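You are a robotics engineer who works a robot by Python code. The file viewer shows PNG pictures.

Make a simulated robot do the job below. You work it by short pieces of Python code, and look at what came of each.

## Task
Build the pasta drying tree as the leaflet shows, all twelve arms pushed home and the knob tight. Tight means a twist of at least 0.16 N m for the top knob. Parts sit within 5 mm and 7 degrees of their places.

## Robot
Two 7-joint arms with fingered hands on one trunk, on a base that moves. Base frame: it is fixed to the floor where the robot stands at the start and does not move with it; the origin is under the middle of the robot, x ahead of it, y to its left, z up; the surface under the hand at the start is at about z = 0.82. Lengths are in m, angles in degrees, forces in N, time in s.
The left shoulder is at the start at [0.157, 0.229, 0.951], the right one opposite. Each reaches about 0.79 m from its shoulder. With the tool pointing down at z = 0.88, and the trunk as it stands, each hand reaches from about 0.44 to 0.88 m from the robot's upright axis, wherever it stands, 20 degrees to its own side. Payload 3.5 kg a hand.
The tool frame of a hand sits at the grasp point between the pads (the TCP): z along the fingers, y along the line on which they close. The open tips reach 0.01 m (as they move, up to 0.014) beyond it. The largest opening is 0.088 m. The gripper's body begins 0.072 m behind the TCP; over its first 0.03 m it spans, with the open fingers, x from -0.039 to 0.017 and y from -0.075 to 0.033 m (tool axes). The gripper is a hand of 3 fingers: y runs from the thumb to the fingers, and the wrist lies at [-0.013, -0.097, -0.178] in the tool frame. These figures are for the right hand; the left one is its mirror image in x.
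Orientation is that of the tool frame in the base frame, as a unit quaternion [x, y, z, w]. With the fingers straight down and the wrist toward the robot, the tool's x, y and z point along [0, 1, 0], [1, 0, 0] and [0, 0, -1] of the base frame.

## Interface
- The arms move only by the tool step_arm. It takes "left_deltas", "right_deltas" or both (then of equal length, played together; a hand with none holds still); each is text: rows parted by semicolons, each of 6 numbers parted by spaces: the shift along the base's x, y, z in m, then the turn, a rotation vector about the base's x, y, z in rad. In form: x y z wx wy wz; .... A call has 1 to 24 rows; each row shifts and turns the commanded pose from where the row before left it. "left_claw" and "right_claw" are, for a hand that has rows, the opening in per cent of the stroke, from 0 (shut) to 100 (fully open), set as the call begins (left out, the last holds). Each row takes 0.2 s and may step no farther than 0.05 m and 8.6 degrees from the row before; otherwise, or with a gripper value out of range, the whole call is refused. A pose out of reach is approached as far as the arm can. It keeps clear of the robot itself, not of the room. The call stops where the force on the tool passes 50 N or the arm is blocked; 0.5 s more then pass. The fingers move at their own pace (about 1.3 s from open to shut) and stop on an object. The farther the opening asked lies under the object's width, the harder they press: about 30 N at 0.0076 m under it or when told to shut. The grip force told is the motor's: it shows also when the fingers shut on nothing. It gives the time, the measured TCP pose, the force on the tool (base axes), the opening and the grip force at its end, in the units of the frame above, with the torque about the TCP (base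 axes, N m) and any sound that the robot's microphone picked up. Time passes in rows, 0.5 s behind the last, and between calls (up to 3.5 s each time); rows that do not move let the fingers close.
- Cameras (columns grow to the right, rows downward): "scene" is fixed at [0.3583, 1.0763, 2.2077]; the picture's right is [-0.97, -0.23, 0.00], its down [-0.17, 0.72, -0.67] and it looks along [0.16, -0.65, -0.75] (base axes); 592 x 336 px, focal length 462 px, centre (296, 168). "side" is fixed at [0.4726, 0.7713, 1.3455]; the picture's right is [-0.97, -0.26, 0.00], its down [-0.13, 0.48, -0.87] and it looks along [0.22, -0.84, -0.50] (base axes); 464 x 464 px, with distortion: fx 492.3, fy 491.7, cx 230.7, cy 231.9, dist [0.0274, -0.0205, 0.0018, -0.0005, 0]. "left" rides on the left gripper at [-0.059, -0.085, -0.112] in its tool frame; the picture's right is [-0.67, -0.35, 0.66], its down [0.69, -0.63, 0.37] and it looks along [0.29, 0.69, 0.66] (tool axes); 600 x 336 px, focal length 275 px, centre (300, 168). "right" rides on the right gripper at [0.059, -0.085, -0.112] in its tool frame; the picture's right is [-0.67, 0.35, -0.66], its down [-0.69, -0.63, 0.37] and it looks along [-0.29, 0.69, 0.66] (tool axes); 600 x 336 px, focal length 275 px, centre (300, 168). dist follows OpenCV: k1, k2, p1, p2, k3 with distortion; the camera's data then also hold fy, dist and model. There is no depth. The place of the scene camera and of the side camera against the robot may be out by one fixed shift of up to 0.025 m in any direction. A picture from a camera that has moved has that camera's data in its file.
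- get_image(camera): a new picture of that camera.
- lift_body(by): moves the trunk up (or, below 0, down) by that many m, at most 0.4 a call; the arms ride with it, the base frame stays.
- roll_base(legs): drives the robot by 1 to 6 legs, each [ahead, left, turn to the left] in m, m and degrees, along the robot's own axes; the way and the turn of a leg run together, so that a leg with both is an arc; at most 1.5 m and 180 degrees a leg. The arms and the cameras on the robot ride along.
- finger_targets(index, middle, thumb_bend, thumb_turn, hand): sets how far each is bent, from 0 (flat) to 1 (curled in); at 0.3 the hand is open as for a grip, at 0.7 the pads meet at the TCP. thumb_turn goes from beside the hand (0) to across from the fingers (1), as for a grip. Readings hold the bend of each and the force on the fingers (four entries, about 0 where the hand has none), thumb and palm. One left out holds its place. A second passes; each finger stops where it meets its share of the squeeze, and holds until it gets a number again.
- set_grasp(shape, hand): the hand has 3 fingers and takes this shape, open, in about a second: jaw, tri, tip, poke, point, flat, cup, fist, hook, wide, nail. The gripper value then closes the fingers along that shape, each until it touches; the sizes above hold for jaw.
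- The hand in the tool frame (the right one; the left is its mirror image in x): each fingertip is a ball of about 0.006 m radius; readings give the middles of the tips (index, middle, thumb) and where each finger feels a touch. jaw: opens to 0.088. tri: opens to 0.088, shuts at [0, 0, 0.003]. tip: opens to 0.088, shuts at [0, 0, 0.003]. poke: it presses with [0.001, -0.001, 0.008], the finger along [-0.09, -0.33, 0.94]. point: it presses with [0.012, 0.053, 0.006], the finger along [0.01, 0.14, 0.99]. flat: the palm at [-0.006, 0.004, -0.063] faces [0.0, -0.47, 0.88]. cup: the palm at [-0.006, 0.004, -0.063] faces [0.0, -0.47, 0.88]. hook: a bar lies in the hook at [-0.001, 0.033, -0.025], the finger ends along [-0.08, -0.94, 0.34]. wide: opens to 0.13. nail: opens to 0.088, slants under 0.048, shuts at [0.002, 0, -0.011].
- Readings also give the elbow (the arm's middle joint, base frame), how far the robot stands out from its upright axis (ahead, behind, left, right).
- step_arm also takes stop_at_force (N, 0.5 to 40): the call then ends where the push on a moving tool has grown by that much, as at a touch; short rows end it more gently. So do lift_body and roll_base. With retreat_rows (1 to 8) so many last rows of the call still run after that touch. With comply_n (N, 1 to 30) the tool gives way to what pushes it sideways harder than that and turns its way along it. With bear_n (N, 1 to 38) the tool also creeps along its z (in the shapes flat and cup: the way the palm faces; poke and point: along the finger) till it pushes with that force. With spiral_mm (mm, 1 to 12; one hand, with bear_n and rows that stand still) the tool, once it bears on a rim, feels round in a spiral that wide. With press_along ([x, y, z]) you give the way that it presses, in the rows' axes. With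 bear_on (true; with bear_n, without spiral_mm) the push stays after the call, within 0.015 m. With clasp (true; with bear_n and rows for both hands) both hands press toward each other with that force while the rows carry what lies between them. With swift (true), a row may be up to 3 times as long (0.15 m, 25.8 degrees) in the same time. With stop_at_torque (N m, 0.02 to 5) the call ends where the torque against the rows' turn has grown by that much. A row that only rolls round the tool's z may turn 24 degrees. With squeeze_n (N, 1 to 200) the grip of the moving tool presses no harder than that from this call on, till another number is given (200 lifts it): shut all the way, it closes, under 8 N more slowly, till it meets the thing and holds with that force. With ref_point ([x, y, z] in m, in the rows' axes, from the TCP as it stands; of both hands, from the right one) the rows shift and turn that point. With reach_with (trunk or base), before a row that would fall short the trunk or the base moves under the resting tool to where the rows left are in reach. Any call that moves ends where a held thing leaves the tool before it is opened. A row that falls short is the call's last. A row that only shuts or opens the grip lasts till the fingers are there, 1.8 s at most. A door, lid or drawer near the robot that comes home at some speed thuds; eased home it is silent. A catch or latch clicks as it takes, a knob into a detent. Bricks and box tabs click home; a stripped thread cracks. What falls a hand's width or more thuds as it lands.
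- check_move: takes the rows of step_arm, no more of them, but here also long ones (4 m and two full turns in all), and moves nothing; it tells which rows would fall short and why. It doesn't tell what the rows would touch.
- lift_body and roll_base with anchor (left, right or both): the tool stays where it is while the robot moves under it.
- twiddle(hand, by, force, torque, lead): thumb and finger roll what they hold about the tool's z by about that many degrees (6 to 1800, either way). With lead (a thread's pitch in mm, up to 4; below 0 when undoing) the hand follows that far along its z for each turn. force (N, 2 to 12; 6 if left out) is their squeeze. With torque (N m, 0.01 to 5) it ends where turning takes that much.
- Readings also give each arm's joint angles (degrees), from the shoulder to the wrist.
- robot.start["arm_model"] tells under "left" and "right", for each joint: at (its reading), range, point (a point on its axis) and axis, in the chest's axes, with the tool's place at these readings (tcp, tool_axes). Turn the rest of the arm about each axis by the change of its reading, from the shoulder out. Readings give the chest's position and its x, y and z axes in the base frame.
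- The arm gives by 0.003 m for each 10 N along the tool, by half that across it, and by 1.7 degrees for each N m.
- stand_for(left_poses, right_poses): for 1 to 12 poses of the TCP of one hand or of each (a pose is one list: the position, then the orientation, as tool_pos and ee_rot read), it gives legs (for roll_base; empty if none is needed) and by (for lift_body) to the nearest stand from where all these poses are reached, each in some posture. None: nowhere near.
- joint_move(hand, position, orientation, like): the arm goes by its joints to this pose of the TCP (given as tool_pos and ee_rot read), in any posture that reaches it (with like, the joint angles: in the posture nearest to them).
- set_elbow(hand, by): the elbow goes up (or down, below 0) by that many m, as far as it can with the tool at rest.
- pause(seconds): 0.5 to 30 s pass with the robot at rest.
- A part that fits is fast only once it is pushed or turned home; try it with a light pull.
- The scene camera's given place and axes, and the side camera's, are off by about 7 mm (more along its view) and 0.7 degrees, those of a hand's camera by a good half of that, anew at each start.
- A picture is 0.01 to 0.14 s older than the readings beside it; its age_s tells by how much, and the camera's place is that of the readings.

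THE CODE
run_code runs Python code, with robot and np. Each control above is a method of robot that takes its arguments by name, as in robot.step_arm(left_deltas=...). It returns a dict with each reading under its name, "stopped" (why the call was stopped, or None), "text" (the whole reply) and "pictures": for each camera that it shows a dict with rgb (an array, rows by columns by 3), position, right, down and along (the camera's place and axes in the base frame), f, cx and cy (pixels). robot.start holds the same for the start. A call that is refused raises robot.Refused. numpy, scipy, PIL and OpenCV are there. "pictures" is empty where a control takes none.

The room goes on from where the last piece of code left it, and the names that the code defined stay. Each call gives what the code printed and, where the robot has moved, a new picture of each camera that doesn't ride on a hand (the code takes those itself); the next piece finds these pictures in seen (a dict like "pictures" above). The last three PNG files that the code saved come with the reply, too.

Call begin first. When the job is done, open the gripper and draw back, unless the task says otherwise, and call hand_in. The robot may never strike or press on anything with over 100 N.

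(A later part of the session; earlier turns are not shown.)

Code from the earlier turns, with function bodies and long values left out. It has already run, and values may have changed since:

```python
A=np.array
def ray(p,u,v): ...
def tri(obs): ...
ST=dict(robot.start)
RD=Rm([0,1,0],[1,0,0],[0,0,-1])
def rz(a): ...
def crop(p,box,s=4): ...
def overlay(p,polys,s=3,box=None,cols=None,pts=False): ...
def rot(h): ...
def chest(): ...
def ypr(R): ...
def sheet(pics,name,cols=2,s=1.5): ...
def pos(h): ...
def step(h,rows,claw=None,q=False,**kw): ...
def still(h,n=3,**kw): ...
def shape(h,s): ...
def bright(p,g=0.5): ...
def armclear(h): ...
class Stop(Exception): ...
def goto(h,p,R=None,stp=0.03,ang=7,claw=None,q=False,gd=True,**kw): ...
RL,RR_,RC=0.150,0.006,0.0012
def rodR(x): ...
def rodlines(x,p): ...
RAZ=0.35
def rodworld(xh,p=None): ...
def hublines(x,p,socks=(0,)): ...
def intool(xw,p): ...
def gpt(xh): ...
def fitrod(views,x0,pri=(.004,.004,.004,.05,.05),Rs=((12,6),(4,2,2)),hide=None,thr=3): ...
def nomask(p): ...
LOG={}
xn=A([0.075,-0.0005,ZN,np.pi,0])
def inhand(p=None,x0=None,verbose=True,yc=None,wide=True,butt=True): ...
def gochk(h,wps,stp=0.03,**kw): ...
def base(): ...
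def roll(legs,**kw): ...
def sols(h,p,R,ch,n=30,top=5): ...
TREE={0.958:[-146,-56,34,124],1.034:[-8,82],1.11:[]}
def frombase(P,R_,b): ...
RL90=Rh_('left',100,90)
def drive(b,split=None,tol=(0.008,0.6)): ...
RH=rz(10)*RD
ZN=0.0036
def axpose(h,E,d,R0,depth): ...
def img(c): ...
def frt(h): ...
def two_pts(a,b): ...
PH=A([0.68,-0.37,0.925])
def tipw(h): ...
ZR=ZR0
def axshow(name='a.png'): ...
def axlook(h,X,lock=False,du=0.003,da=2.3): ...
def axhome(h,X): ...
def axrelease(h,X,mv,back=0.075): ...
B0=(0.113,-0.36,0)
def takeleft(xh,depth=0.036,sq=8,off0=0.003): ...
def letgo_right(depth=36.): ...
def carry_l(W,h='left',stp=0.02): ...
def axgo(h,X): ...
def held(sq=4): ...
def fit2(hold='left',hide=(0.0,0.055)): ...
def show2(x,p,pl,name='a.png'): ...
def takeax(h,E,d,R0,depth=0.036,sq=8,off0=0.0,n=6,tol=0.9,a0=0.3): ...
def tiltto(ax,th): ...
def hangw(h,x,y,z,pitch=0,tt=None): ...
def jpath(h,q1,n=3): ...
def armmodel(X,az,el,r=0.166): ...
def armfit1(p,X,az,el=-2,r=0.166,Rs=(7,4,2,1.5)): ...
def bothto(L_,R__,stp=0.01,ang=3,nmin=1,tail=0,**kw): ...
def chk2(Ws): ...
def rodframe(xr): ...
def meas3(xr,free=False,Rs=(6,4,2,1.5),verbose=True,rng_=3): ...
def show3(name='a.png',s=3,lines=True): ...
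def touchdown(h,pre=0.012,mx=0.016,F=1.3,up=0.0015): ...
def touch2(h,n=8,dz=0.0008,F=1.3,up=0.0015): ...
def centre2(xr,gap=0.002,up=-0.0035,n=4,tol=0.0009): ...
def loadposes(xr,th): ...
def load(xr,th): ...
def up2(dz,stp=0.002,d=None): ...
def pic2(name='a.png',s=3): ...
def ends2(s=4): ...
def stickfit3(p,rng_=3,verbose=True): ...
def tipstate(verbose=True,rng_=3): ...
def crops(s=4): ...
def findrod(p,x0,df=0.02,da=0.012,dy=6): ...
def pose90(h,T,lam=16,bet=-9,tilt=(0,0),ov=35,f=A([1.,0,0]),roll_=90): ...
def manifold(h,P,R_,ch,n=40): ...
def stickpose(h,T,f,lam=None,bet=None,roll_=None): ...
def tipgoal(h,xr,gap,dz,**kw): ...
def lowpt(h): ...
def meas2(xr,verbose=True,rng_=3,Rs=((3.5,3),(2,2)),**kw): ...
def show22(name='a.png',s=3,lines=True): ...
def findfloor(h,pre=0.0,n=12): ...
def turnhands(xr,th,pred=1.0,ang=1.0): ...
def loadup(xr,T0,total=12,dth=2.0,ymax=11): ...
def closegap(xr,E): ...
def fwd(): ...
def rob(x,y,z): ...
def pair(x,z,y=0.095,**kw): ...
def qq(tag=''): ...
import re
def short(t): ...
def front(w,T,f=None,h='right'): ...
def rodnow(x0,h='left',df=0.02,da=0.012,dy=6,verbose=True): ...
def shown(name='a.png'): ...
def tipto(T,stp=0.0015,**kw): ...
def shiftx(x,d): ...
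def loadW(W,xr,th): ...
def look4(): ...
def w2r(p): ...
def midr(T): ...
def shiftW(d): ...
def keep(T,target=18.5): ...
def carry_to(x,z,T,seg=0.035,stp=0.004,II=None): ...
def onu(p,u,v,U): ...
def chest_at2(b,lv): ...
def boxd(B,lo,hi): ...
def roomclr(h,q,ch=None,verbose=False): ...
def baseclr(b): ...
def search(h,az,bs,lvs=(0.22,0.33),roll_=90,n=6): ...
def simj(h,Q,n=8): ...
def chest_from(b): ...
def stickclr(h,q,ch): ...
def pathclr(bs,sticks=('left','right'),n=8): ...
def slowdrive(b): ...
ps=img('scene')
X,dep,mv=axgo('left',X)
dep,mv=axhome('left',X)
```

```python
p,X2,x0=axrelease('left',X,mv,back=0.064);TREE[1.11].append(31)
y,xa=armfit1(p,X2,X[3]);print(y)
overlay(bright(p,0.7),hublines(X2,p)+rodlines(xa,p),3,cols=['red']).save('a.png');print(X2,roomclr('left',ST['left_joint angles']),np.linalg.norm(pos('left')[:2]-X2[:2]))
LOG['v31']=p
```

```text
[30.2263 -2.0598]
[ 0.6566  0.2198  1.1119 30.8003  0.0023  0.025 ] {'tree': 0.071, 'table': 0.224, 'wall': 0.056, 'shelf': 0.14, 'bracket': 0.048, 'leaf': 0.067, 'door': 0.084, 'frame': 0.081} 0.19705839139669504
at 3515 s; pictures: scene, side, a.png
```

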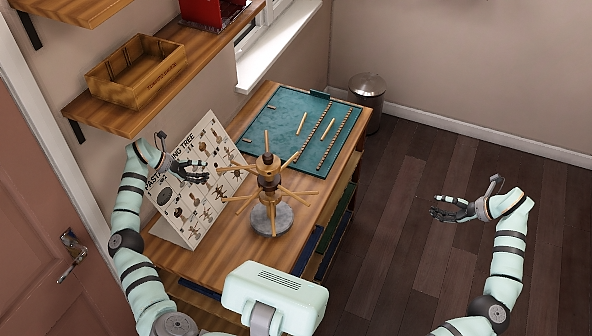

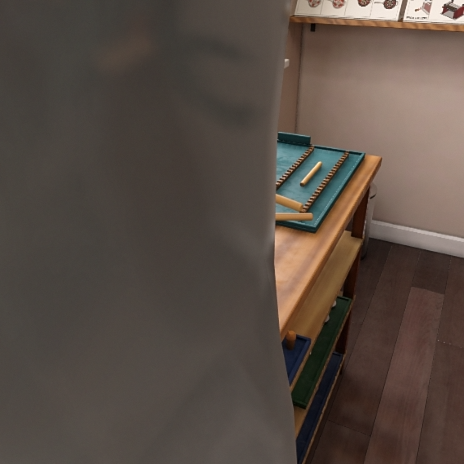

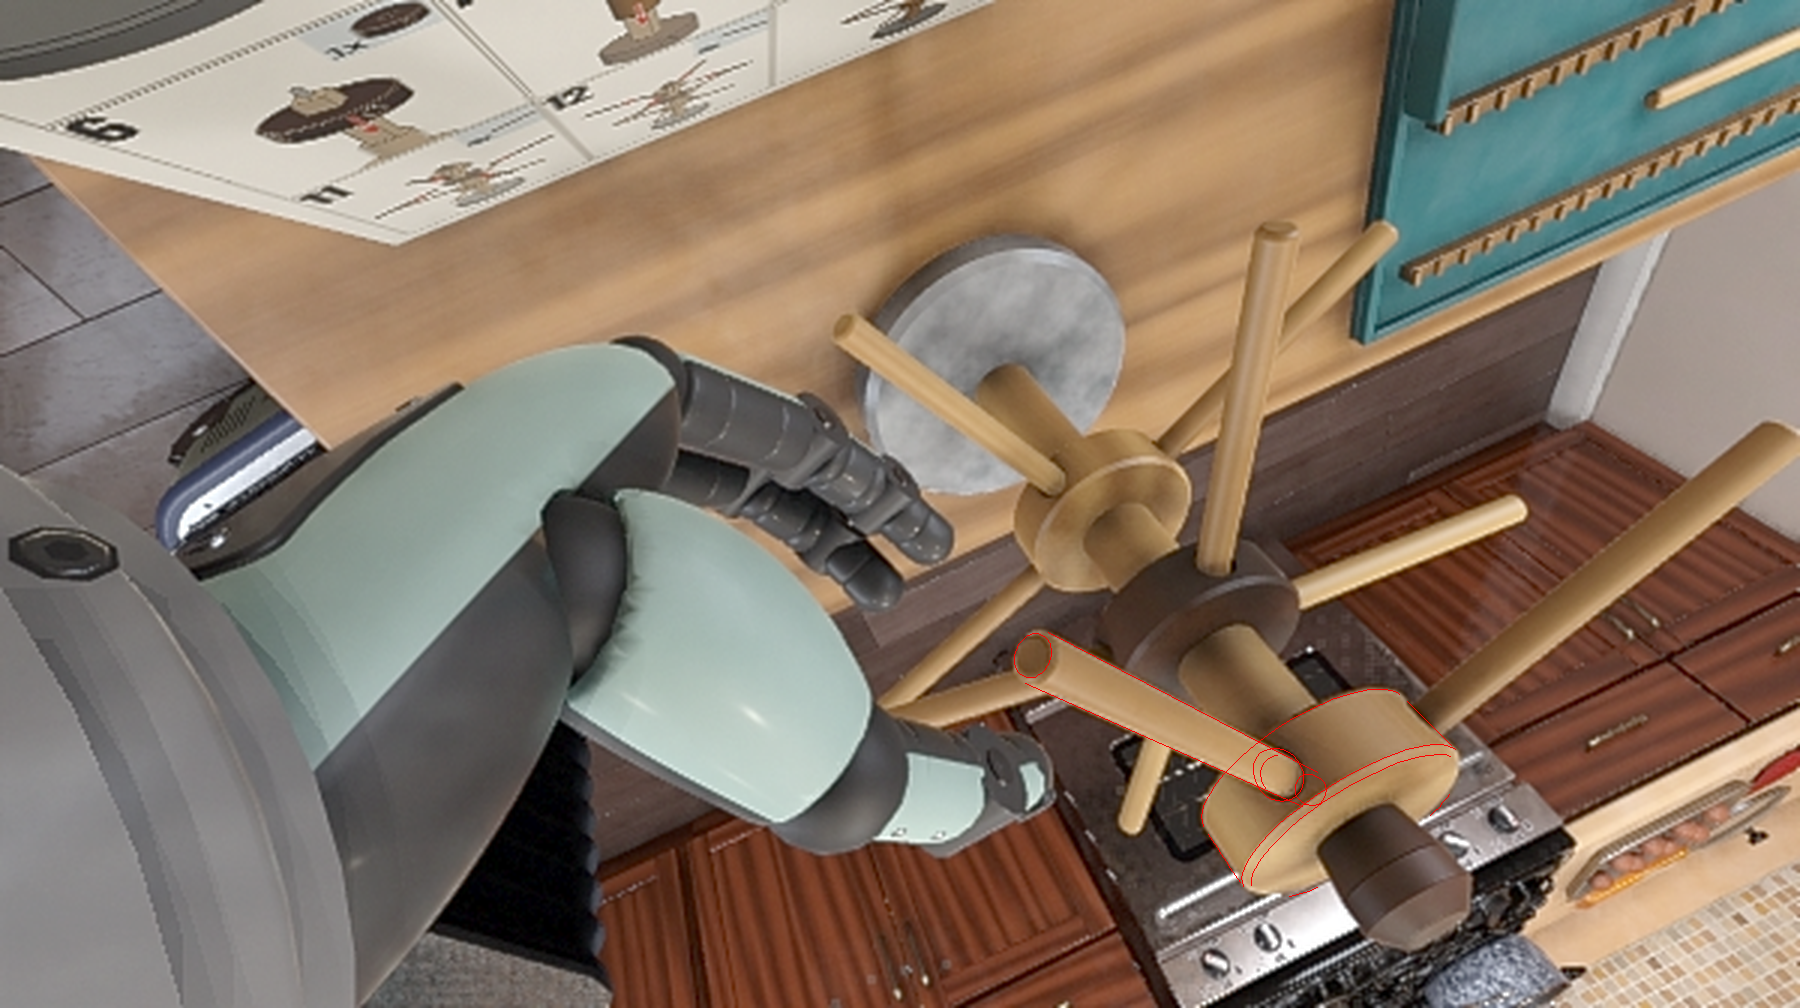

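```python
PB=[(0.28,0.98,-79.3),(-0.12,1.02,-79.3),(-0.12,1.02,0),(-0.27,1.0,0),(-0.27,-0.2,0)]
pathclr(PB,sticks=())
slowdrive((0.315,0.92));slowdrive(PB[0]);print(roomclr('left',ST['left_joint angles']))
for b in PB[1:]: drive(b,tol=(0.02,1.2))
```

```text
(0.28, 0.98, -79.3) {'l_tree': 0.071, 'l_wall': 0.056, 'l_bracket': 0.035, 'l_leaf': 0.067, 'l_door': 0.084, 'l_frame': 0.081, 'base': 0.081}
(-0.12, 1.02, -79.3) {'l_tree': 0.088, 'l_bracket': 0.037, 'l_door': 0.114, 'l_frame': 0.099}
(-0.12, 1.02, 0) {}
(-0.27, 1.0, 0) {}
(-0.27, -0.2, 0) {}
base [  0.315   0.919 -79.2  ]  []
base [  0.276   0.982 -78.8  ]  []
{'tree': 0.135, 'table': 0.224, 'wall': 0.124, 'shelf': 0.139, 'bracket': 0.037, 'leaf': 0.133, 'door': 0.115, 'frame': 0.1}
base [ -0.12    1.022 -79.6  ]  []
base [-0.117  1.019  0.   ]  []
base [-0.271  1.    -0.1  ]  []
base [-0.251 -0.224  1.2  ]  []
base [-0.275 -0.196 -0.1  ]  []
at 3536 s; pictures: scene, side
```

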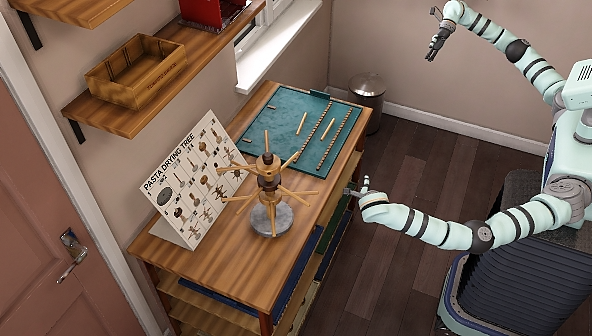

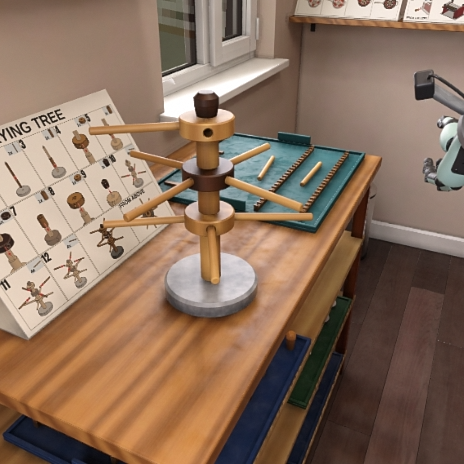

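```python
import linecache
ks=sorted([k for k in linecache.cache if re.match(r'code\d+$',k)],key=lambda k:int(k[4:]));print(len(ks),ks[:3],ks[-3:])
SRC={k:''.join(linecache.cache[k][2]) for k in ks}
for pat in("'nail'",'offer(','takeax(','RL90=','PH='): print(pat,[k for k in ks if pat in SRC[k]])
print(PH,ypr(RH),ypr(RL90),B0,RAZ,ZR,ZN,xn)
```

```text
428 ['code0', 'code1', 'code2'] ['code425', 'code426', 'code427']
'nail' ['code123', 'code286', 'code427']
offer( ['code238', 'code262', 'code290', 'code305', 'code311', 'code327', 'code427']
takeax( ['code317', 'code318', 'code319', 'code328', 'code335', 'code427']
RL90= ['code235', 'code427']
PH= ['code237', 'code262', 'code427']
solution.py:74: UserWarning: Gimbal lock detected. Setting third angle to zero since it is not possible to uniquely determine all angles.
[ 0.68  -0.37   0.925] [10.  0.  0.] [100.  90.   0.] (0.113, -0.36, 0) 0.35 0.8435 0.0036 [ 0.075  -0.0005  0.0044  3.1416  0.    ]
at 3536 s; pictures: none, as the robot has not moved
```

```python
ch=chest_at2(B0,0.22)
print('right ready');S1=sols('right',A([0.66,-0.33,0.96]),rz(0)*RD,ch,n=40,top=5)
print('right PH');sols('right',PH,RH,ch,n=30,top=3)
print('right rod7');sols('right',A([0.764,-0.293,0.826]),rz(6)*RD,ch,n=30,top=3)
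print('right rod6');sols('right',A([0.643,-0.304,0.826]),rz(0)*RD,ch,n=30,top=3)
print('left wait');S2=sols('left',A([0.66,-0.2,1.04]),RL90,ch,n=30,top=3)
print(ST['right_shape'],ST['left_shape']);qq()
```

```text
right ready
   51 [  90.   28.  -68.   92.   81. -106.  114.] [ 0.49 -0.62  1.12]
   39 [  74.   17.  -46.   92.   72. -125.  108.] [ 0.47 -0.59  1.03]
   25 [ 110.   31.  -94.   92. -139.   82. -110.] [ 0.49 -0.61  1.22]
   17 [ 136.   20. -130.   92.   99.  -44.  114.] [ 0.44 -0.52  1.32]
   16 [  60.   -7.  -19.   91.   43. -134.   84.] [ 0.41 -0.51  0.96]
right PH
   50 [ 85.  36. -70.  94.  74. -88.  95.] [ 0.48 -0.67  1.11]
   47 [  67.   24.  -44.   93.   65. -108.   86.] [ 0.46 -0.64  1.01]
   27 [ 121.   32. -120.   93. -123.   47.  -99.] [ 0.47 -0.6   1.27]
right rod7
   29 [  92.    6.  -91.   39. -133.   57. -133.] [ 0.48 -0.51  1.09]
   29 [  96.    6. -104.   39.   87.  -52.   79.] [ 0.48 -0.5   1.11]
   29 [ 86.   6. -76.  39.  66. -63.  75.] [ 0.47 -0.51  1.07]
right rod6
   43 [ 90.  20. -91.  84.  69. -84. 122.] [ 0.49 -0.58  1.1 ]
   40 [  73.   17.  -69.   84.   59. -100.  111.] [ 0.46 -0.59  1.02]
   21 [ 105.   17. -110.   84. -143.   69.  -90.] [ 0.49 -0.55  1.17]
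left wait
   50 [ 52.  58. -23.  94. -97.  86. -71.] [0.37 0.1  1.05]
   49 [ 63.  70. -45.  95. -75.  69. -72.] [0.37 0.12 1.11]
   48 [ 76.  76. -67.  96. -58.  59. -78.] [0.37 0.12 1.16]
tri tri
 [  74   67  -34   46  -99  115 -110] [  84   71  -48   49  -87  119 -112] elbows [0.28 0.45 1.15] trunk [-0.221, 0.234]
at 3536 s; pictures: none, as the robot has not moved
```

```python
QRP=A([88,28,-66,92,80,-106,113.])
simj('right',[QRP],6)
gochk('left',[frombase(A([0.66,-0.14,1.09]),RL90,B0)])
still('left',1,claw=24,q=True)
jpath('right',QRP,n=5);qq()
B1=(0.113,-0.38,0);pathclr([(-0.275,-0.38,0),B1],sticks=())
```

```text
[ 84  63 -51  56 -59  82 -75] tcp [ 0.67 -0.23  1.21] tip [ 0.72 -0.13  1.24] wrist [ 0.58 -0.41  1.25] elbow [ 0.31 -0.43  1.18]
[ 85  56 -54  63 -32  44 -37] tcp [ 0.72 -0.15  1.25] tip [ 0.81 -0.09  1.3 ] wrist [ 0.59 -0.31  1.23] elbow [ 0.33 -0.4   1.17]
[ 86  49 -57  70  -4   6   0] tcp [ 0.75 -0.1   1.23] tip [ 0.86 -0.08  1.24] wrist [ 0.59 -0.22  1.2 ] elbow [ 0.35 -0.37  1.15]
[ 87  42 -60  78  24 -31  38] tcp [ 0.74 -0.04  1.14] tip [ 0.84 -0.04  1.08] wrist [ 0.56 -0.13  1.18] elbow [ 0.36 -0.33  1.14]
[ 87  35 -63  85  52 -68  75] tcp [0.66 0.01 1.04] tip [0.71 0.02 0.93] wrist [ 0.51 -0.05  1.16] elbow [ 0.37 -0.3   1.13]
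[  88   28  -66   92   80 -106  113] tcp [0.55 0.03 0.97] tip [0.55 0.03 0.85] wrist [0.45 0.02 1.14] elbow [ 0.37 -0.26  1.12]
right t=3541 pos [ 0.4082 -0.4082  1.2174] ypr [ 100.4   63.4 -140.6] F [ 0.1 -0.2  0. ] T [-0.    0.01  0.01] open 0.0374 grip 0.2 q [84, 62, -50, 58, -54, 73, -66] | stops so far: 1
right t=3542 pos [ 0.4624 -0.3277  1.2466] ypr [ 102.5   15.9 -112.8] F [ 0.5  1.2 -0.1] T [0.02 0.02 0.01] open 0.0374 grip 0.1 q [85, 54, -53, 68, -23, 27, -18] | stops so far: 1
right t=3543 pos [ 0.4765 -0.264   1.1792] ypr [ 82.9 -30.8 -72.1] F [-0.1 -0.1 -0.9] T [-0.01 -0.01 -0.01] open 0.0374 grip 0.0 q [86, 45, -59, 76, 12, -17, 25] | stops so far: 1
right t=3545 pos [ 0.4086 -0.1966  1.0561] ypr [ 28.1 -29.8 -10.1] F [ 0.2  0.4 -0.1] T [ 0.01  0.   -0.01] open 0.0374 grip 0.0 q [85, 35, -59, 84, 45, -63, 67] | stops so far: 1
right t=3547 pos [ 0.2762 -0.167   0.9659] ypr [ 0.3 -0.5  0.9] F [-0.1  0.3 -0.3] T [ 0.   -0.01  0.02] open 0.0374 grip 0.0 q [87, 27, -65, 92, 80, -107, 114] | stops so far: 1
 [ 53  65 -20  89 -92  96 -80] [  88   28  -65   93   80 -107  114] elbows [0.25 0.47 1.09] trunk [-0.221, 0.234]
(-0.275, -0.38, 0) {}
(0.113, -0.38, 0) {'l_tree': 0.092, 'base': 0.117}
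at 3547 s; pictures: scene, side
```

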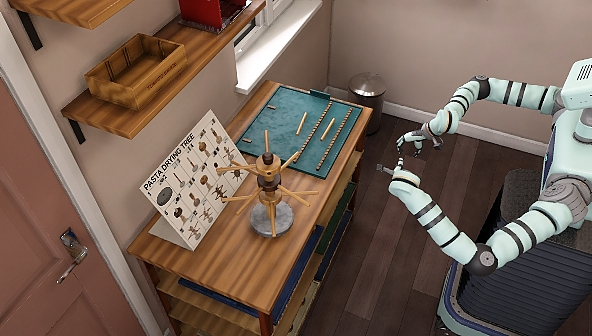

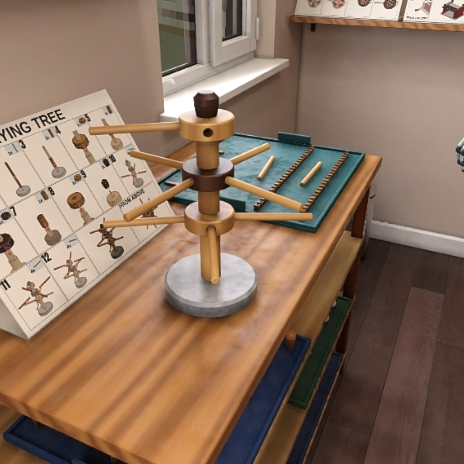

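```python
drive((-0.275,-0.38,0),tol=(0.02,1));drive(B1)
shape('right','nail');still('right',2,claw=27,q=True)
def flatlook(xb,rng=((10,6),(3,2,2))):
    pr=nomask(img('right'));pl=nomask(img('left'));x0=A(xb,float).copy();x0[2]=0.8332;x0[4]=0
    xb=fitrod([pr,pl],x0,pri=(.004,.004,1e-6,.05,1e-6),Rs=rng,hide=(0.085,0.2))
    xr_=fitrod([pr],xb,pri=(.004,.004,1e-6,.05,1e-6),Rs=((3,2),(2,2)),hide=(0.085,0.2))
    print('two views',xb[:3].round(4),np.degrees(xb[3]).round(1),'right only',xr_[:3].round(4),np.degrees(xr_[3]).round(1))
    sheet([overlay(pr,rodlines(xb,pr),3,box=(120,60,420,336),cols=['red']),overlay(pl,rodlines(xb,pl),3,box=(250,0,580,276),cols=['red'])],'a.png',s=1);return xb
def nailpose(xb,dz=0,s=0.075):
    M=xb[:3]+rodR(xb).apply([s,0,0]);R_=rz(np.degrees(xb[3])+90)*RD
    return np.r_[M[:2],0.8272+0.006+0.004+dz]-R_.apply([0.0014,-0.0004,-0.0108]),R_
xb=A([0.6435,-0.2295,0.8332,np.radians(-90.5),0])
gochk('right',[nailpose(xb,0.08),nailpose(xb,0.035)],stp=0.02,stop_at_force=4)
xb=flatlook(xb);print(armclear('right'),roomclr('left',ST['left_joint angles']))
```

```text
base [-0.27  -0.385  0.   ]  []
base [ 0.104 -0.381  0.   ]  []
base [ 0.117 -0.376  0.3  ]  []
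two views [ 0.6439 -0.2301  0.8332] -90.3 right only [ 0.6438 -0.2301  0.8332] -90.3
0.12947531135278662 {'tree': 0.089, 'table': 0.196, 'wall': 0.335, 'shelf': 0.235, 'bracket': 0.529, 'leaf': 0.278, 'door': 0.707, 'frame': 0.658}
at 3562 s; pictures: scene, side, a.png
```

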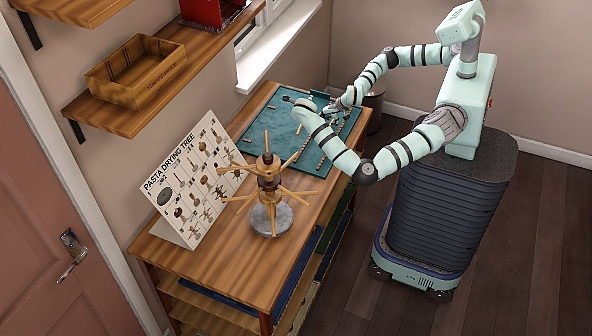

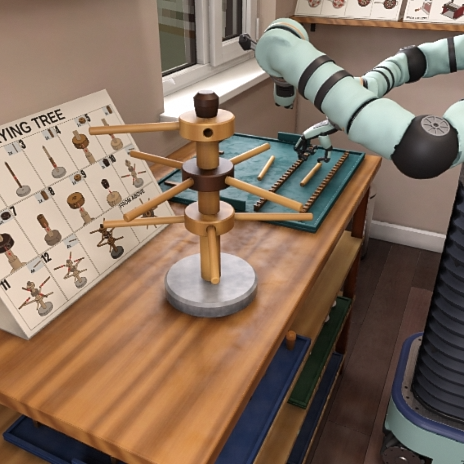

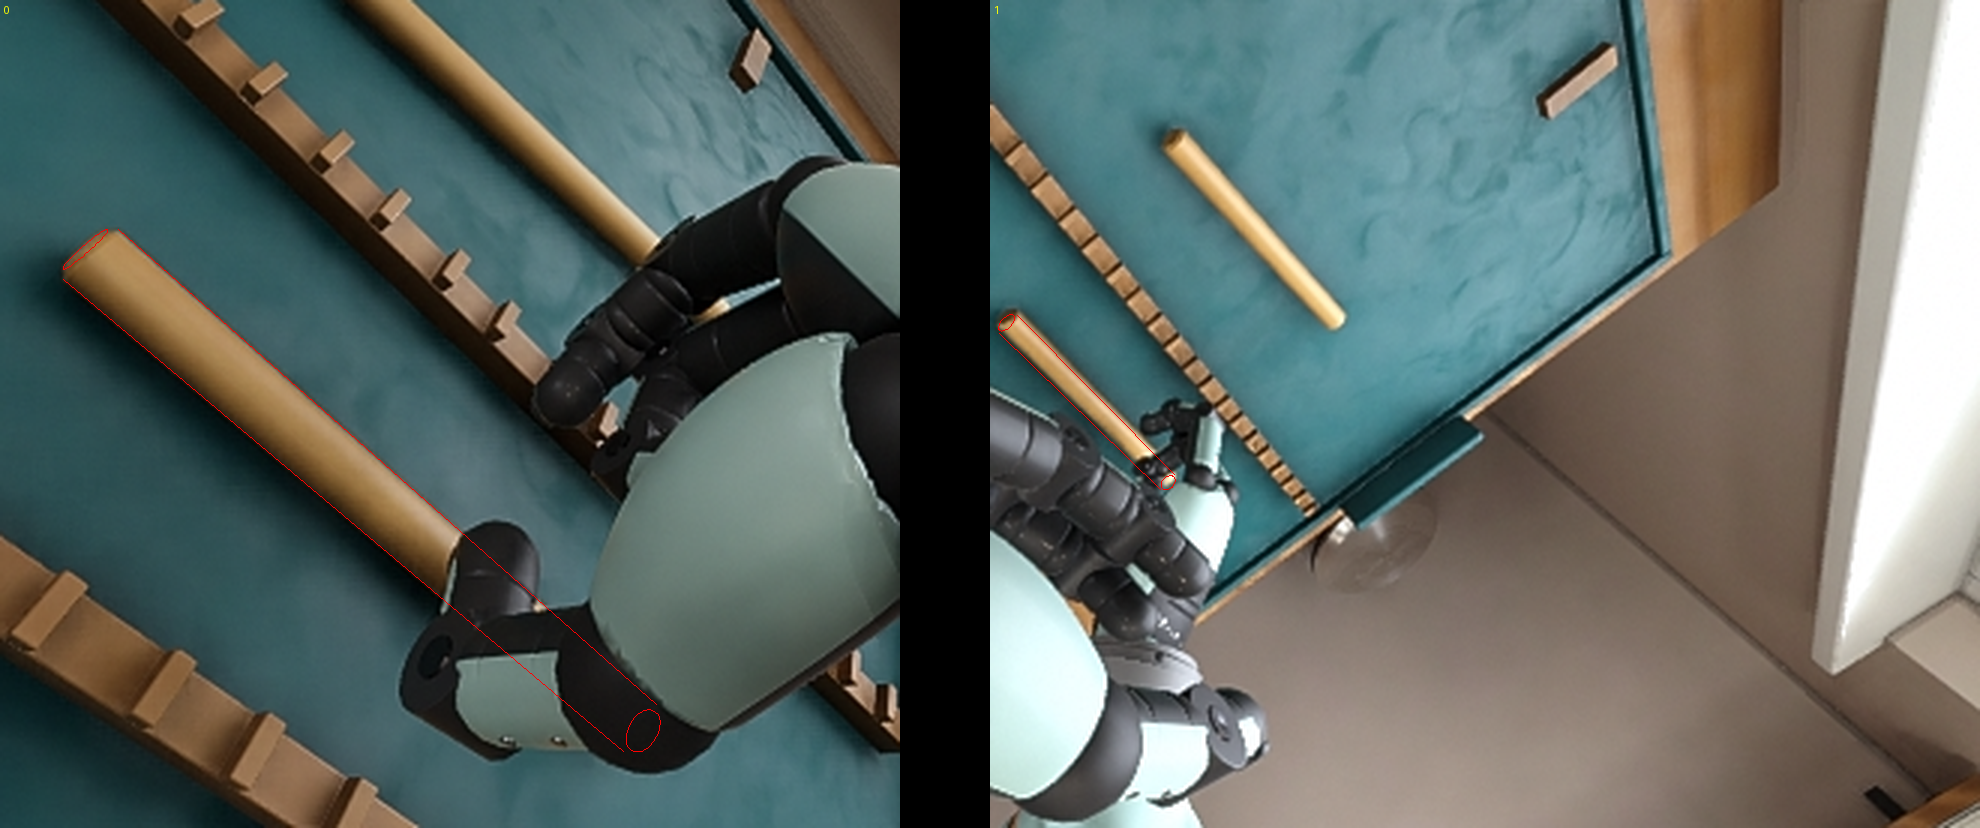

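```python
def nailpick(xb,s=0.075):
    P,R_=nailpose(xb,0,s)
    r=goto('right',P,R_,stp=0.005,stop_at_force=3,q=True);print(r['stopped'],pos('right'))
    if r['stopped']: raise Stop('touch')
    r=still('right',6,bear_n=3,q=True);frt('right');print(pos('right'))
    if pos('right')[2]>0.8255: raise Stop('not on the floor')
    r=still('right',4,claw=0,squeeze_n=5,bear_n=3,q=True);frt('right')
    r=step('right',[[0,0,0.008,0,0,0]]*2+[np.zeros(6)]*2,q=True);frt('right')
    pr=img('right');pl=img('left')
    sheet([crop(pr,(120,60,420,336),3),crop(pl,(250,0,580,276),3)],'a.png',s=1)
nailpick(xb)
```

```text
None [ 0.6435 -0.3069  0.8269]
  right tips [[1.2, 18.1, -10.4], [-6.7, -2.8, -39.1], [1.5, -17.7, -11.1]] F [0.9, 0.0, 0.4] touch [[5.2, 15.2, -4.1], None, [-0.6, -42.6, -14.0]] open 0.0238 grip 0.1 Fw [ 0.6 -0.1  1. ]
[ 0.6422 -0.3072  0.8231]
  right tips [[2.8, 8.4, -11.2], [-7.7, -3.5, -45.1], [2.6, -12.0, -11.8]] F [8.2, 0.0, 4.4] touch [[3.9, 7.1, -7.7], None, [1.6, -8.8, -12.4]] open 0.0078 grip 5.0 Fw [ 0.8 -1.   2.8]
  right tips [[3.3, 8.4, -10.2], [-6.3, -1.7, -48.7], [2.6, -12.0, -11.8]] F [4.0, 0.0, 3.9] touch [[3.5, 3.3, -11.1], None, [2.8, -6.5, -12.0]] open 0.0071 grip 4.9 Fw [ 0.3  0.1 -0.7]
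at 3569 s; pictures: scene, side, a.png
```

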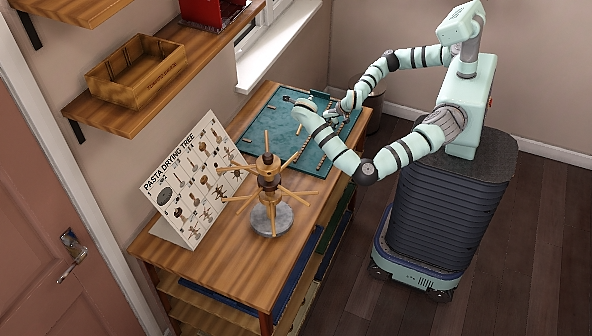

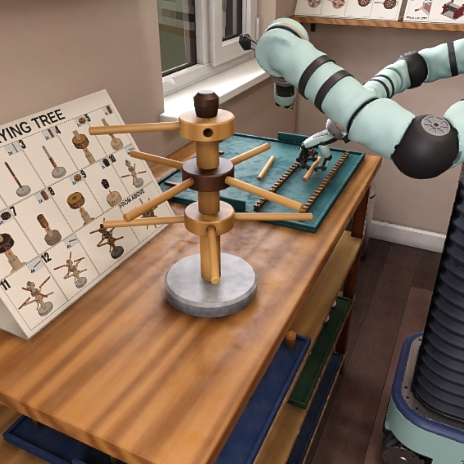

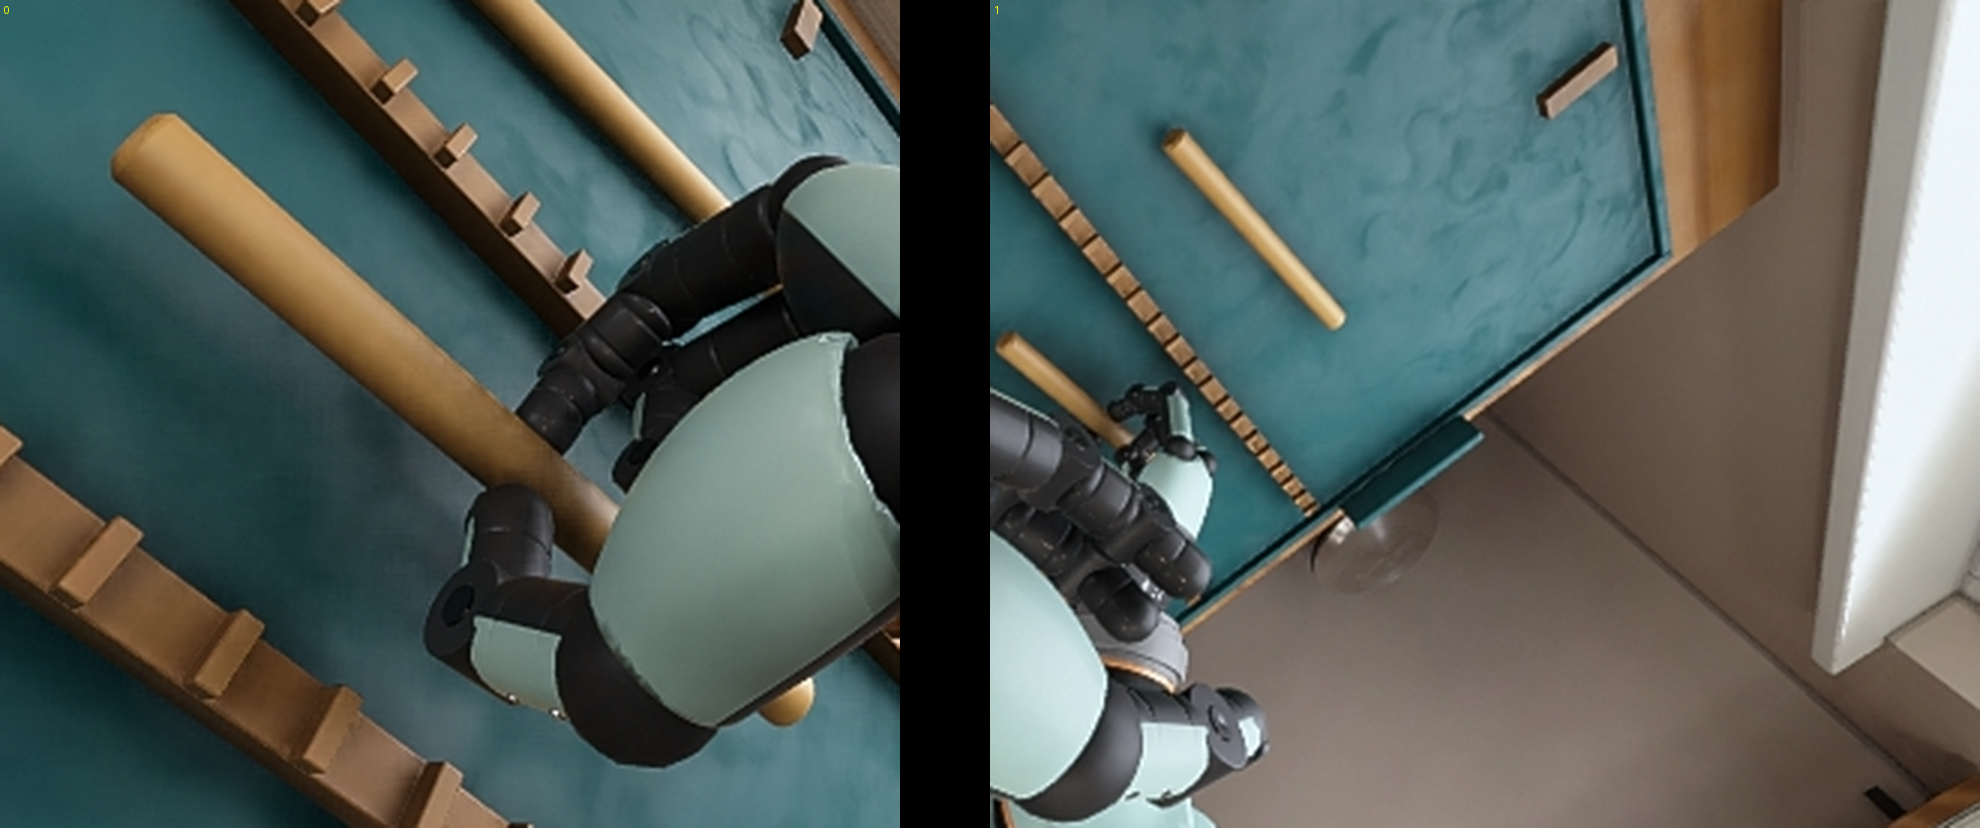

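```python
def nailheld(): 
    f=ST['right_finger forces'];return f[0]>2 and f[4]>2 and 0.003<ST['right_opening']<0.012
def nailfit(xt,show='a.png'):
    """xt: rod in the right tool frame"""
    pr=nomask(img('right'));pl=nomask(img('left'));x0=rodworld(xt,pr)
    xt,q=inhand(pr,xt,yc=gpt(xt)[1],wide=True);x0=rodworld(xt,pr)
    sheet([overlay(bright(pr,0.8),rodlines(x0,pr),3,box=(120,60,420,336),cols=['red']),overlay(bright(pl,0.8),rodlines(x0,pl),3,box=(250,60,580,336),cols=['red'])],show,s=1)
    return xt,x0,pr,pl
xt=A([0.0775,-0.0017,-0.0115,np.pi,0])
gochk('right',[(pos('right')+[0,0,0.03],rot('right')),(A([0.68,-0.39,0.912]),RH)],stp=0.015);frt('right')
xt,xw,pr,pl=nailfit(xt)
```

```text
  right tips [[2.6, 7.8, -11.2], [-6.3, -1.7, -48.7], [2.6, -12.0, -11.8]] F [4.5, 0.0, 4.7] touch [[2.8, 3.8, -11.6], None, [2.2, -8.5, -12.7]] open 0.0077 grip 4.3 Fw [-0.1 -0.5 -0.1]
in hand: tip [ 76.2 -11.2 -21.2] grip yz [ -1.7 -11.6] az,el -7.12 7.12 ends [0.3, 2.94] scores 31.0 17.9 3.6
at 3572 s; pictures: scene, side, a.png
```

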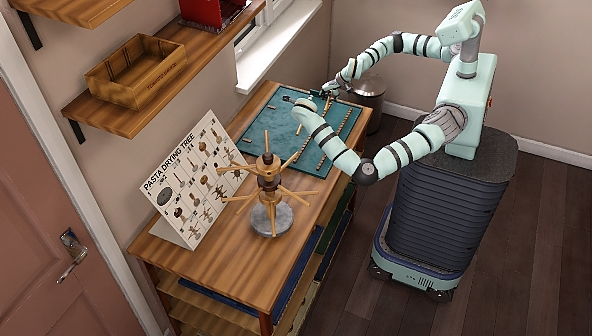

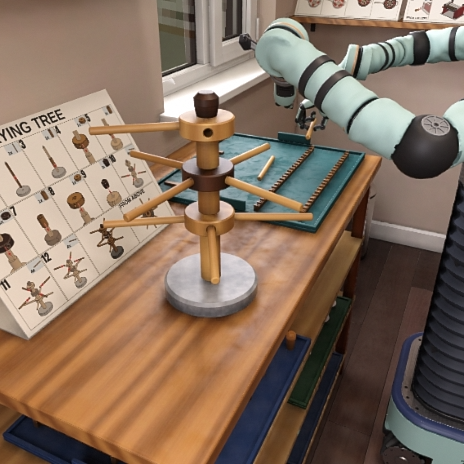

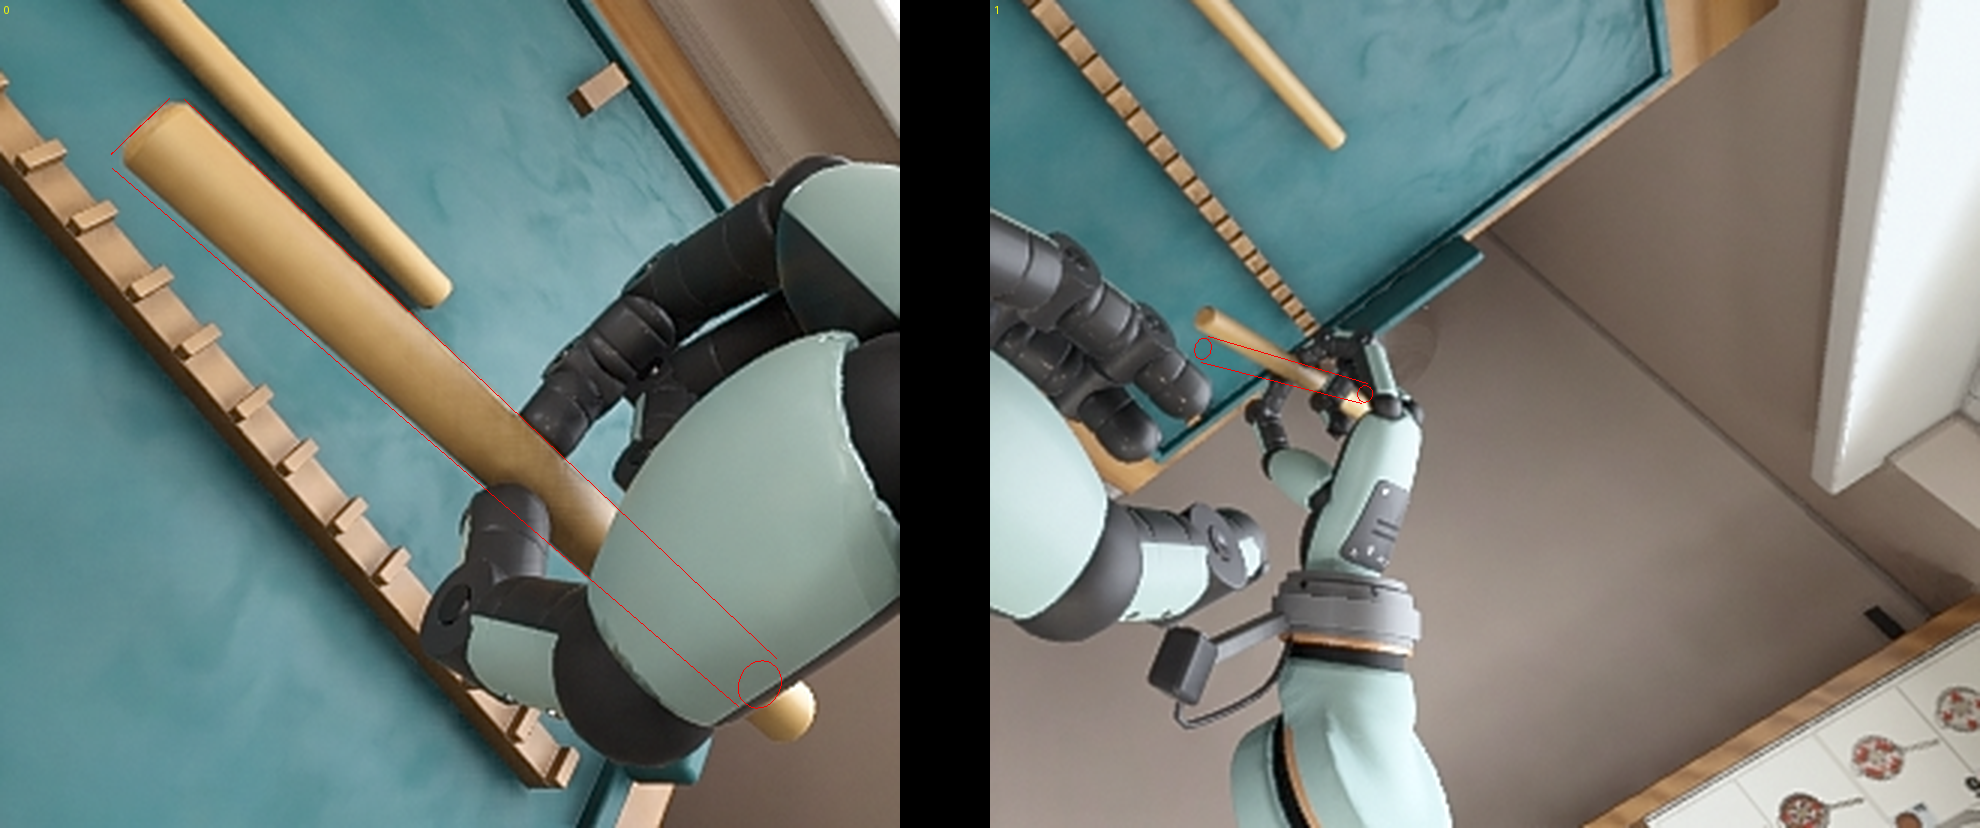

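```python
En,er=tri([(pr,170,104),(pl,322.3,166.3)]);print(En,er)
def ray_at(p,u,v,E,L):
    d=ray(p,u,v);o=A(p['position']);b=(E-o)@d;c=np.sum((E-o)**2)-L*L;return o+d*(b+np.sqrt(b*b-c))
Bt=ray_at(pr,382,297,En,RL);x0=two_pts(En,Bt)
xw=fitrod([pr,pl],x0,pri=(.003,.003,.003,.04,.04),Rs=((3,2),(2,2)),hide=(0.085,0.138));xt=intool(xw,pr);print(xw[:3],np.degrees(xw[3:]),xt[:3],np.degrees(xt[3:]),gpt(xt))
sheet([overlay(bright(pr,0.8),rodlines(xw,pr),3,box=(120,60,420,336),cols=['red']),overlay(bright(pl,0.8),rodlines(xw,pl),3,box=(250,60,580,336),cols=['red'])],'a.png',s=1)
```

```text
[ 0.6651 -0.3141  0.9223] [array([ 1.3, -0.1]), array([-0.4,  0. ])]
[ 0.665  -0.3131  0.9219] [-79.2775   0.3922] [ 0.0782 -0.0019 -0.0098] [179.1671  -0.3922] [ 0.     -0.0008 -0.0104]
at 3572 s; pictures: a.png
```

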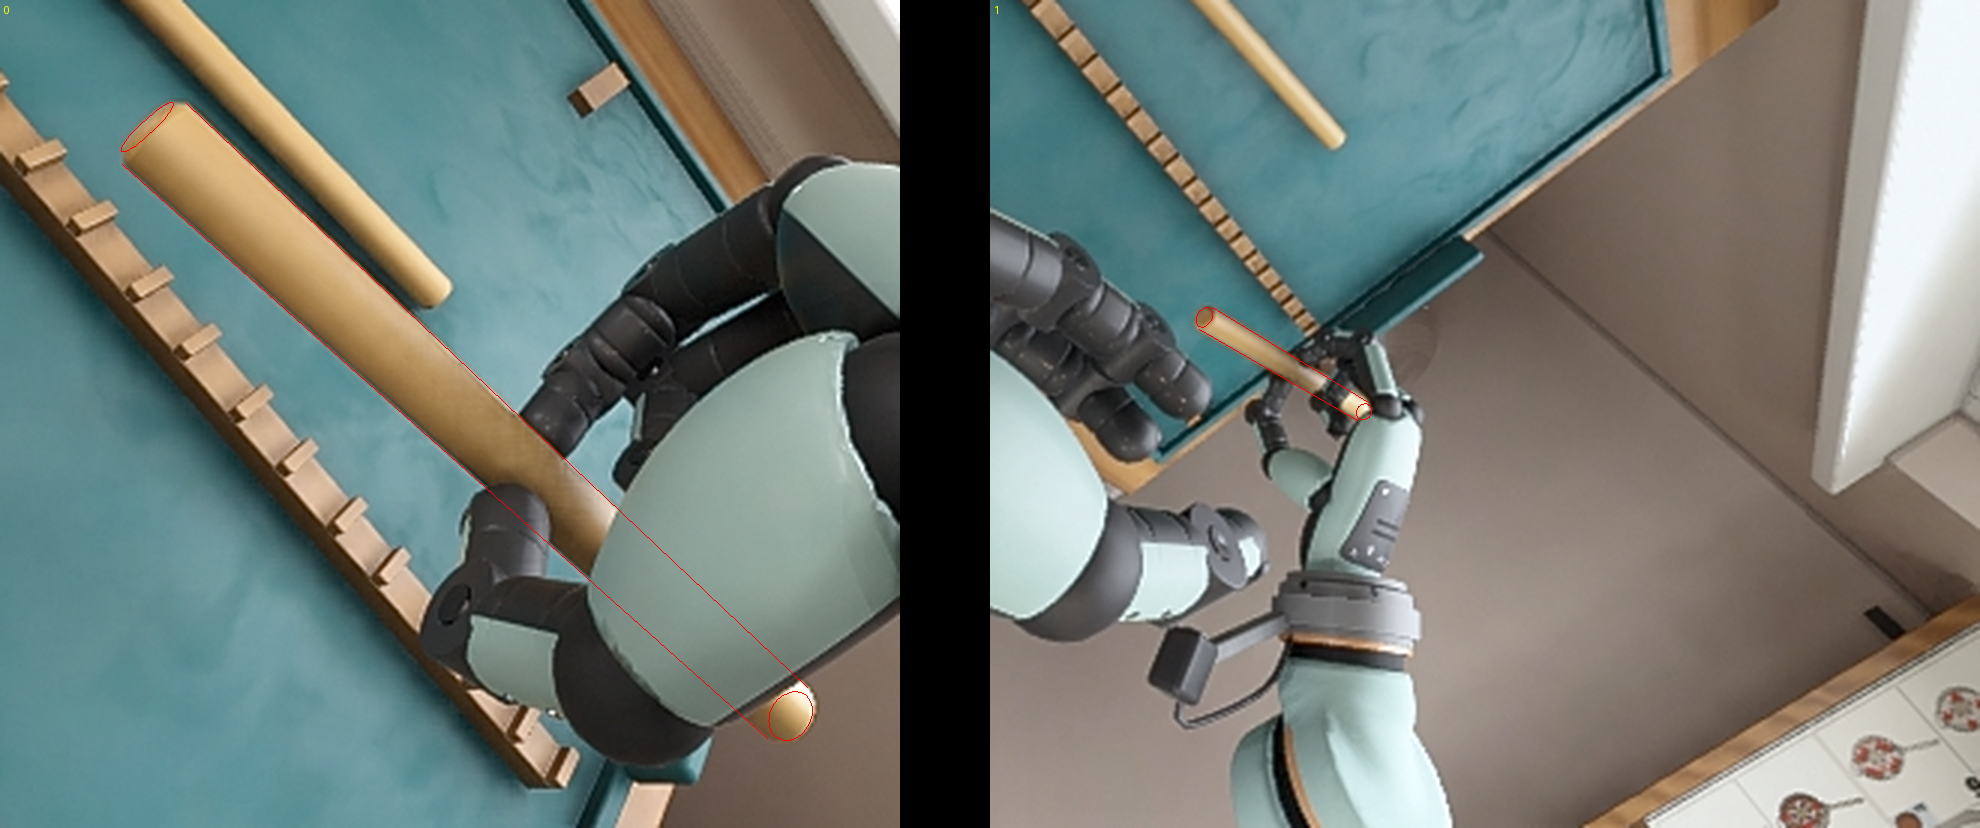

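```python
def nail2(xt,hide=(0.085,0.138)):
    pr=nomask(img('right'));pl=nomask(img('left'))
    xw=fitrod([pr,pl],rodworld(xt,pr),pri=(.003,.003,.003,.04,.04),Rs=((4,3),(2,2)),hide=hide);xt=intool(xw,pr)
    print('  rod',xw[:3].round(4),np.degrees(xw[3:]).round(1),'in tool',(xt[:3]*1000).round(1),np.degrees(xt[3:]).round(1))
    sheet([overlay(bright(pr,0.8),rodlines(xw,pr),3,box=(120,60,420,336),cols=['red']),overlay(bright(pl,0.8),rodlines(xw,pl),3,box=(250,60,580,336),cols=['red'])],'a.png',s=1)
    return xt,xw
d=rodR(xw).apply([1,0,0])
gochk('left',[(pos('left')+[0.0,-0.07,-0.03],RL90),axpose('left',xw[:3],d,RL90,-0.025)],stp=0.02);print(roomclr('left',ST['left_joint angles']),ST['left_opening'],ST['left_shape'])
xt,xw=nail2(xt)
```

```text
{'tree': 0.095, 'table': 0.03, 'wall': 0.339, 'shelf': 0.384, 'bracket': 0.685, 'leaf': 0.255, 'door': 0.81, 'frame': 0.768} 0.0192 tri
  rod [ 0.6667 -0.3127  0.9219] [-80.5   0.4] in tool [78.1 -0.2 -9.9] [180.4  -0.3]
at 3576 s; pictures: scene, side, a.png
```

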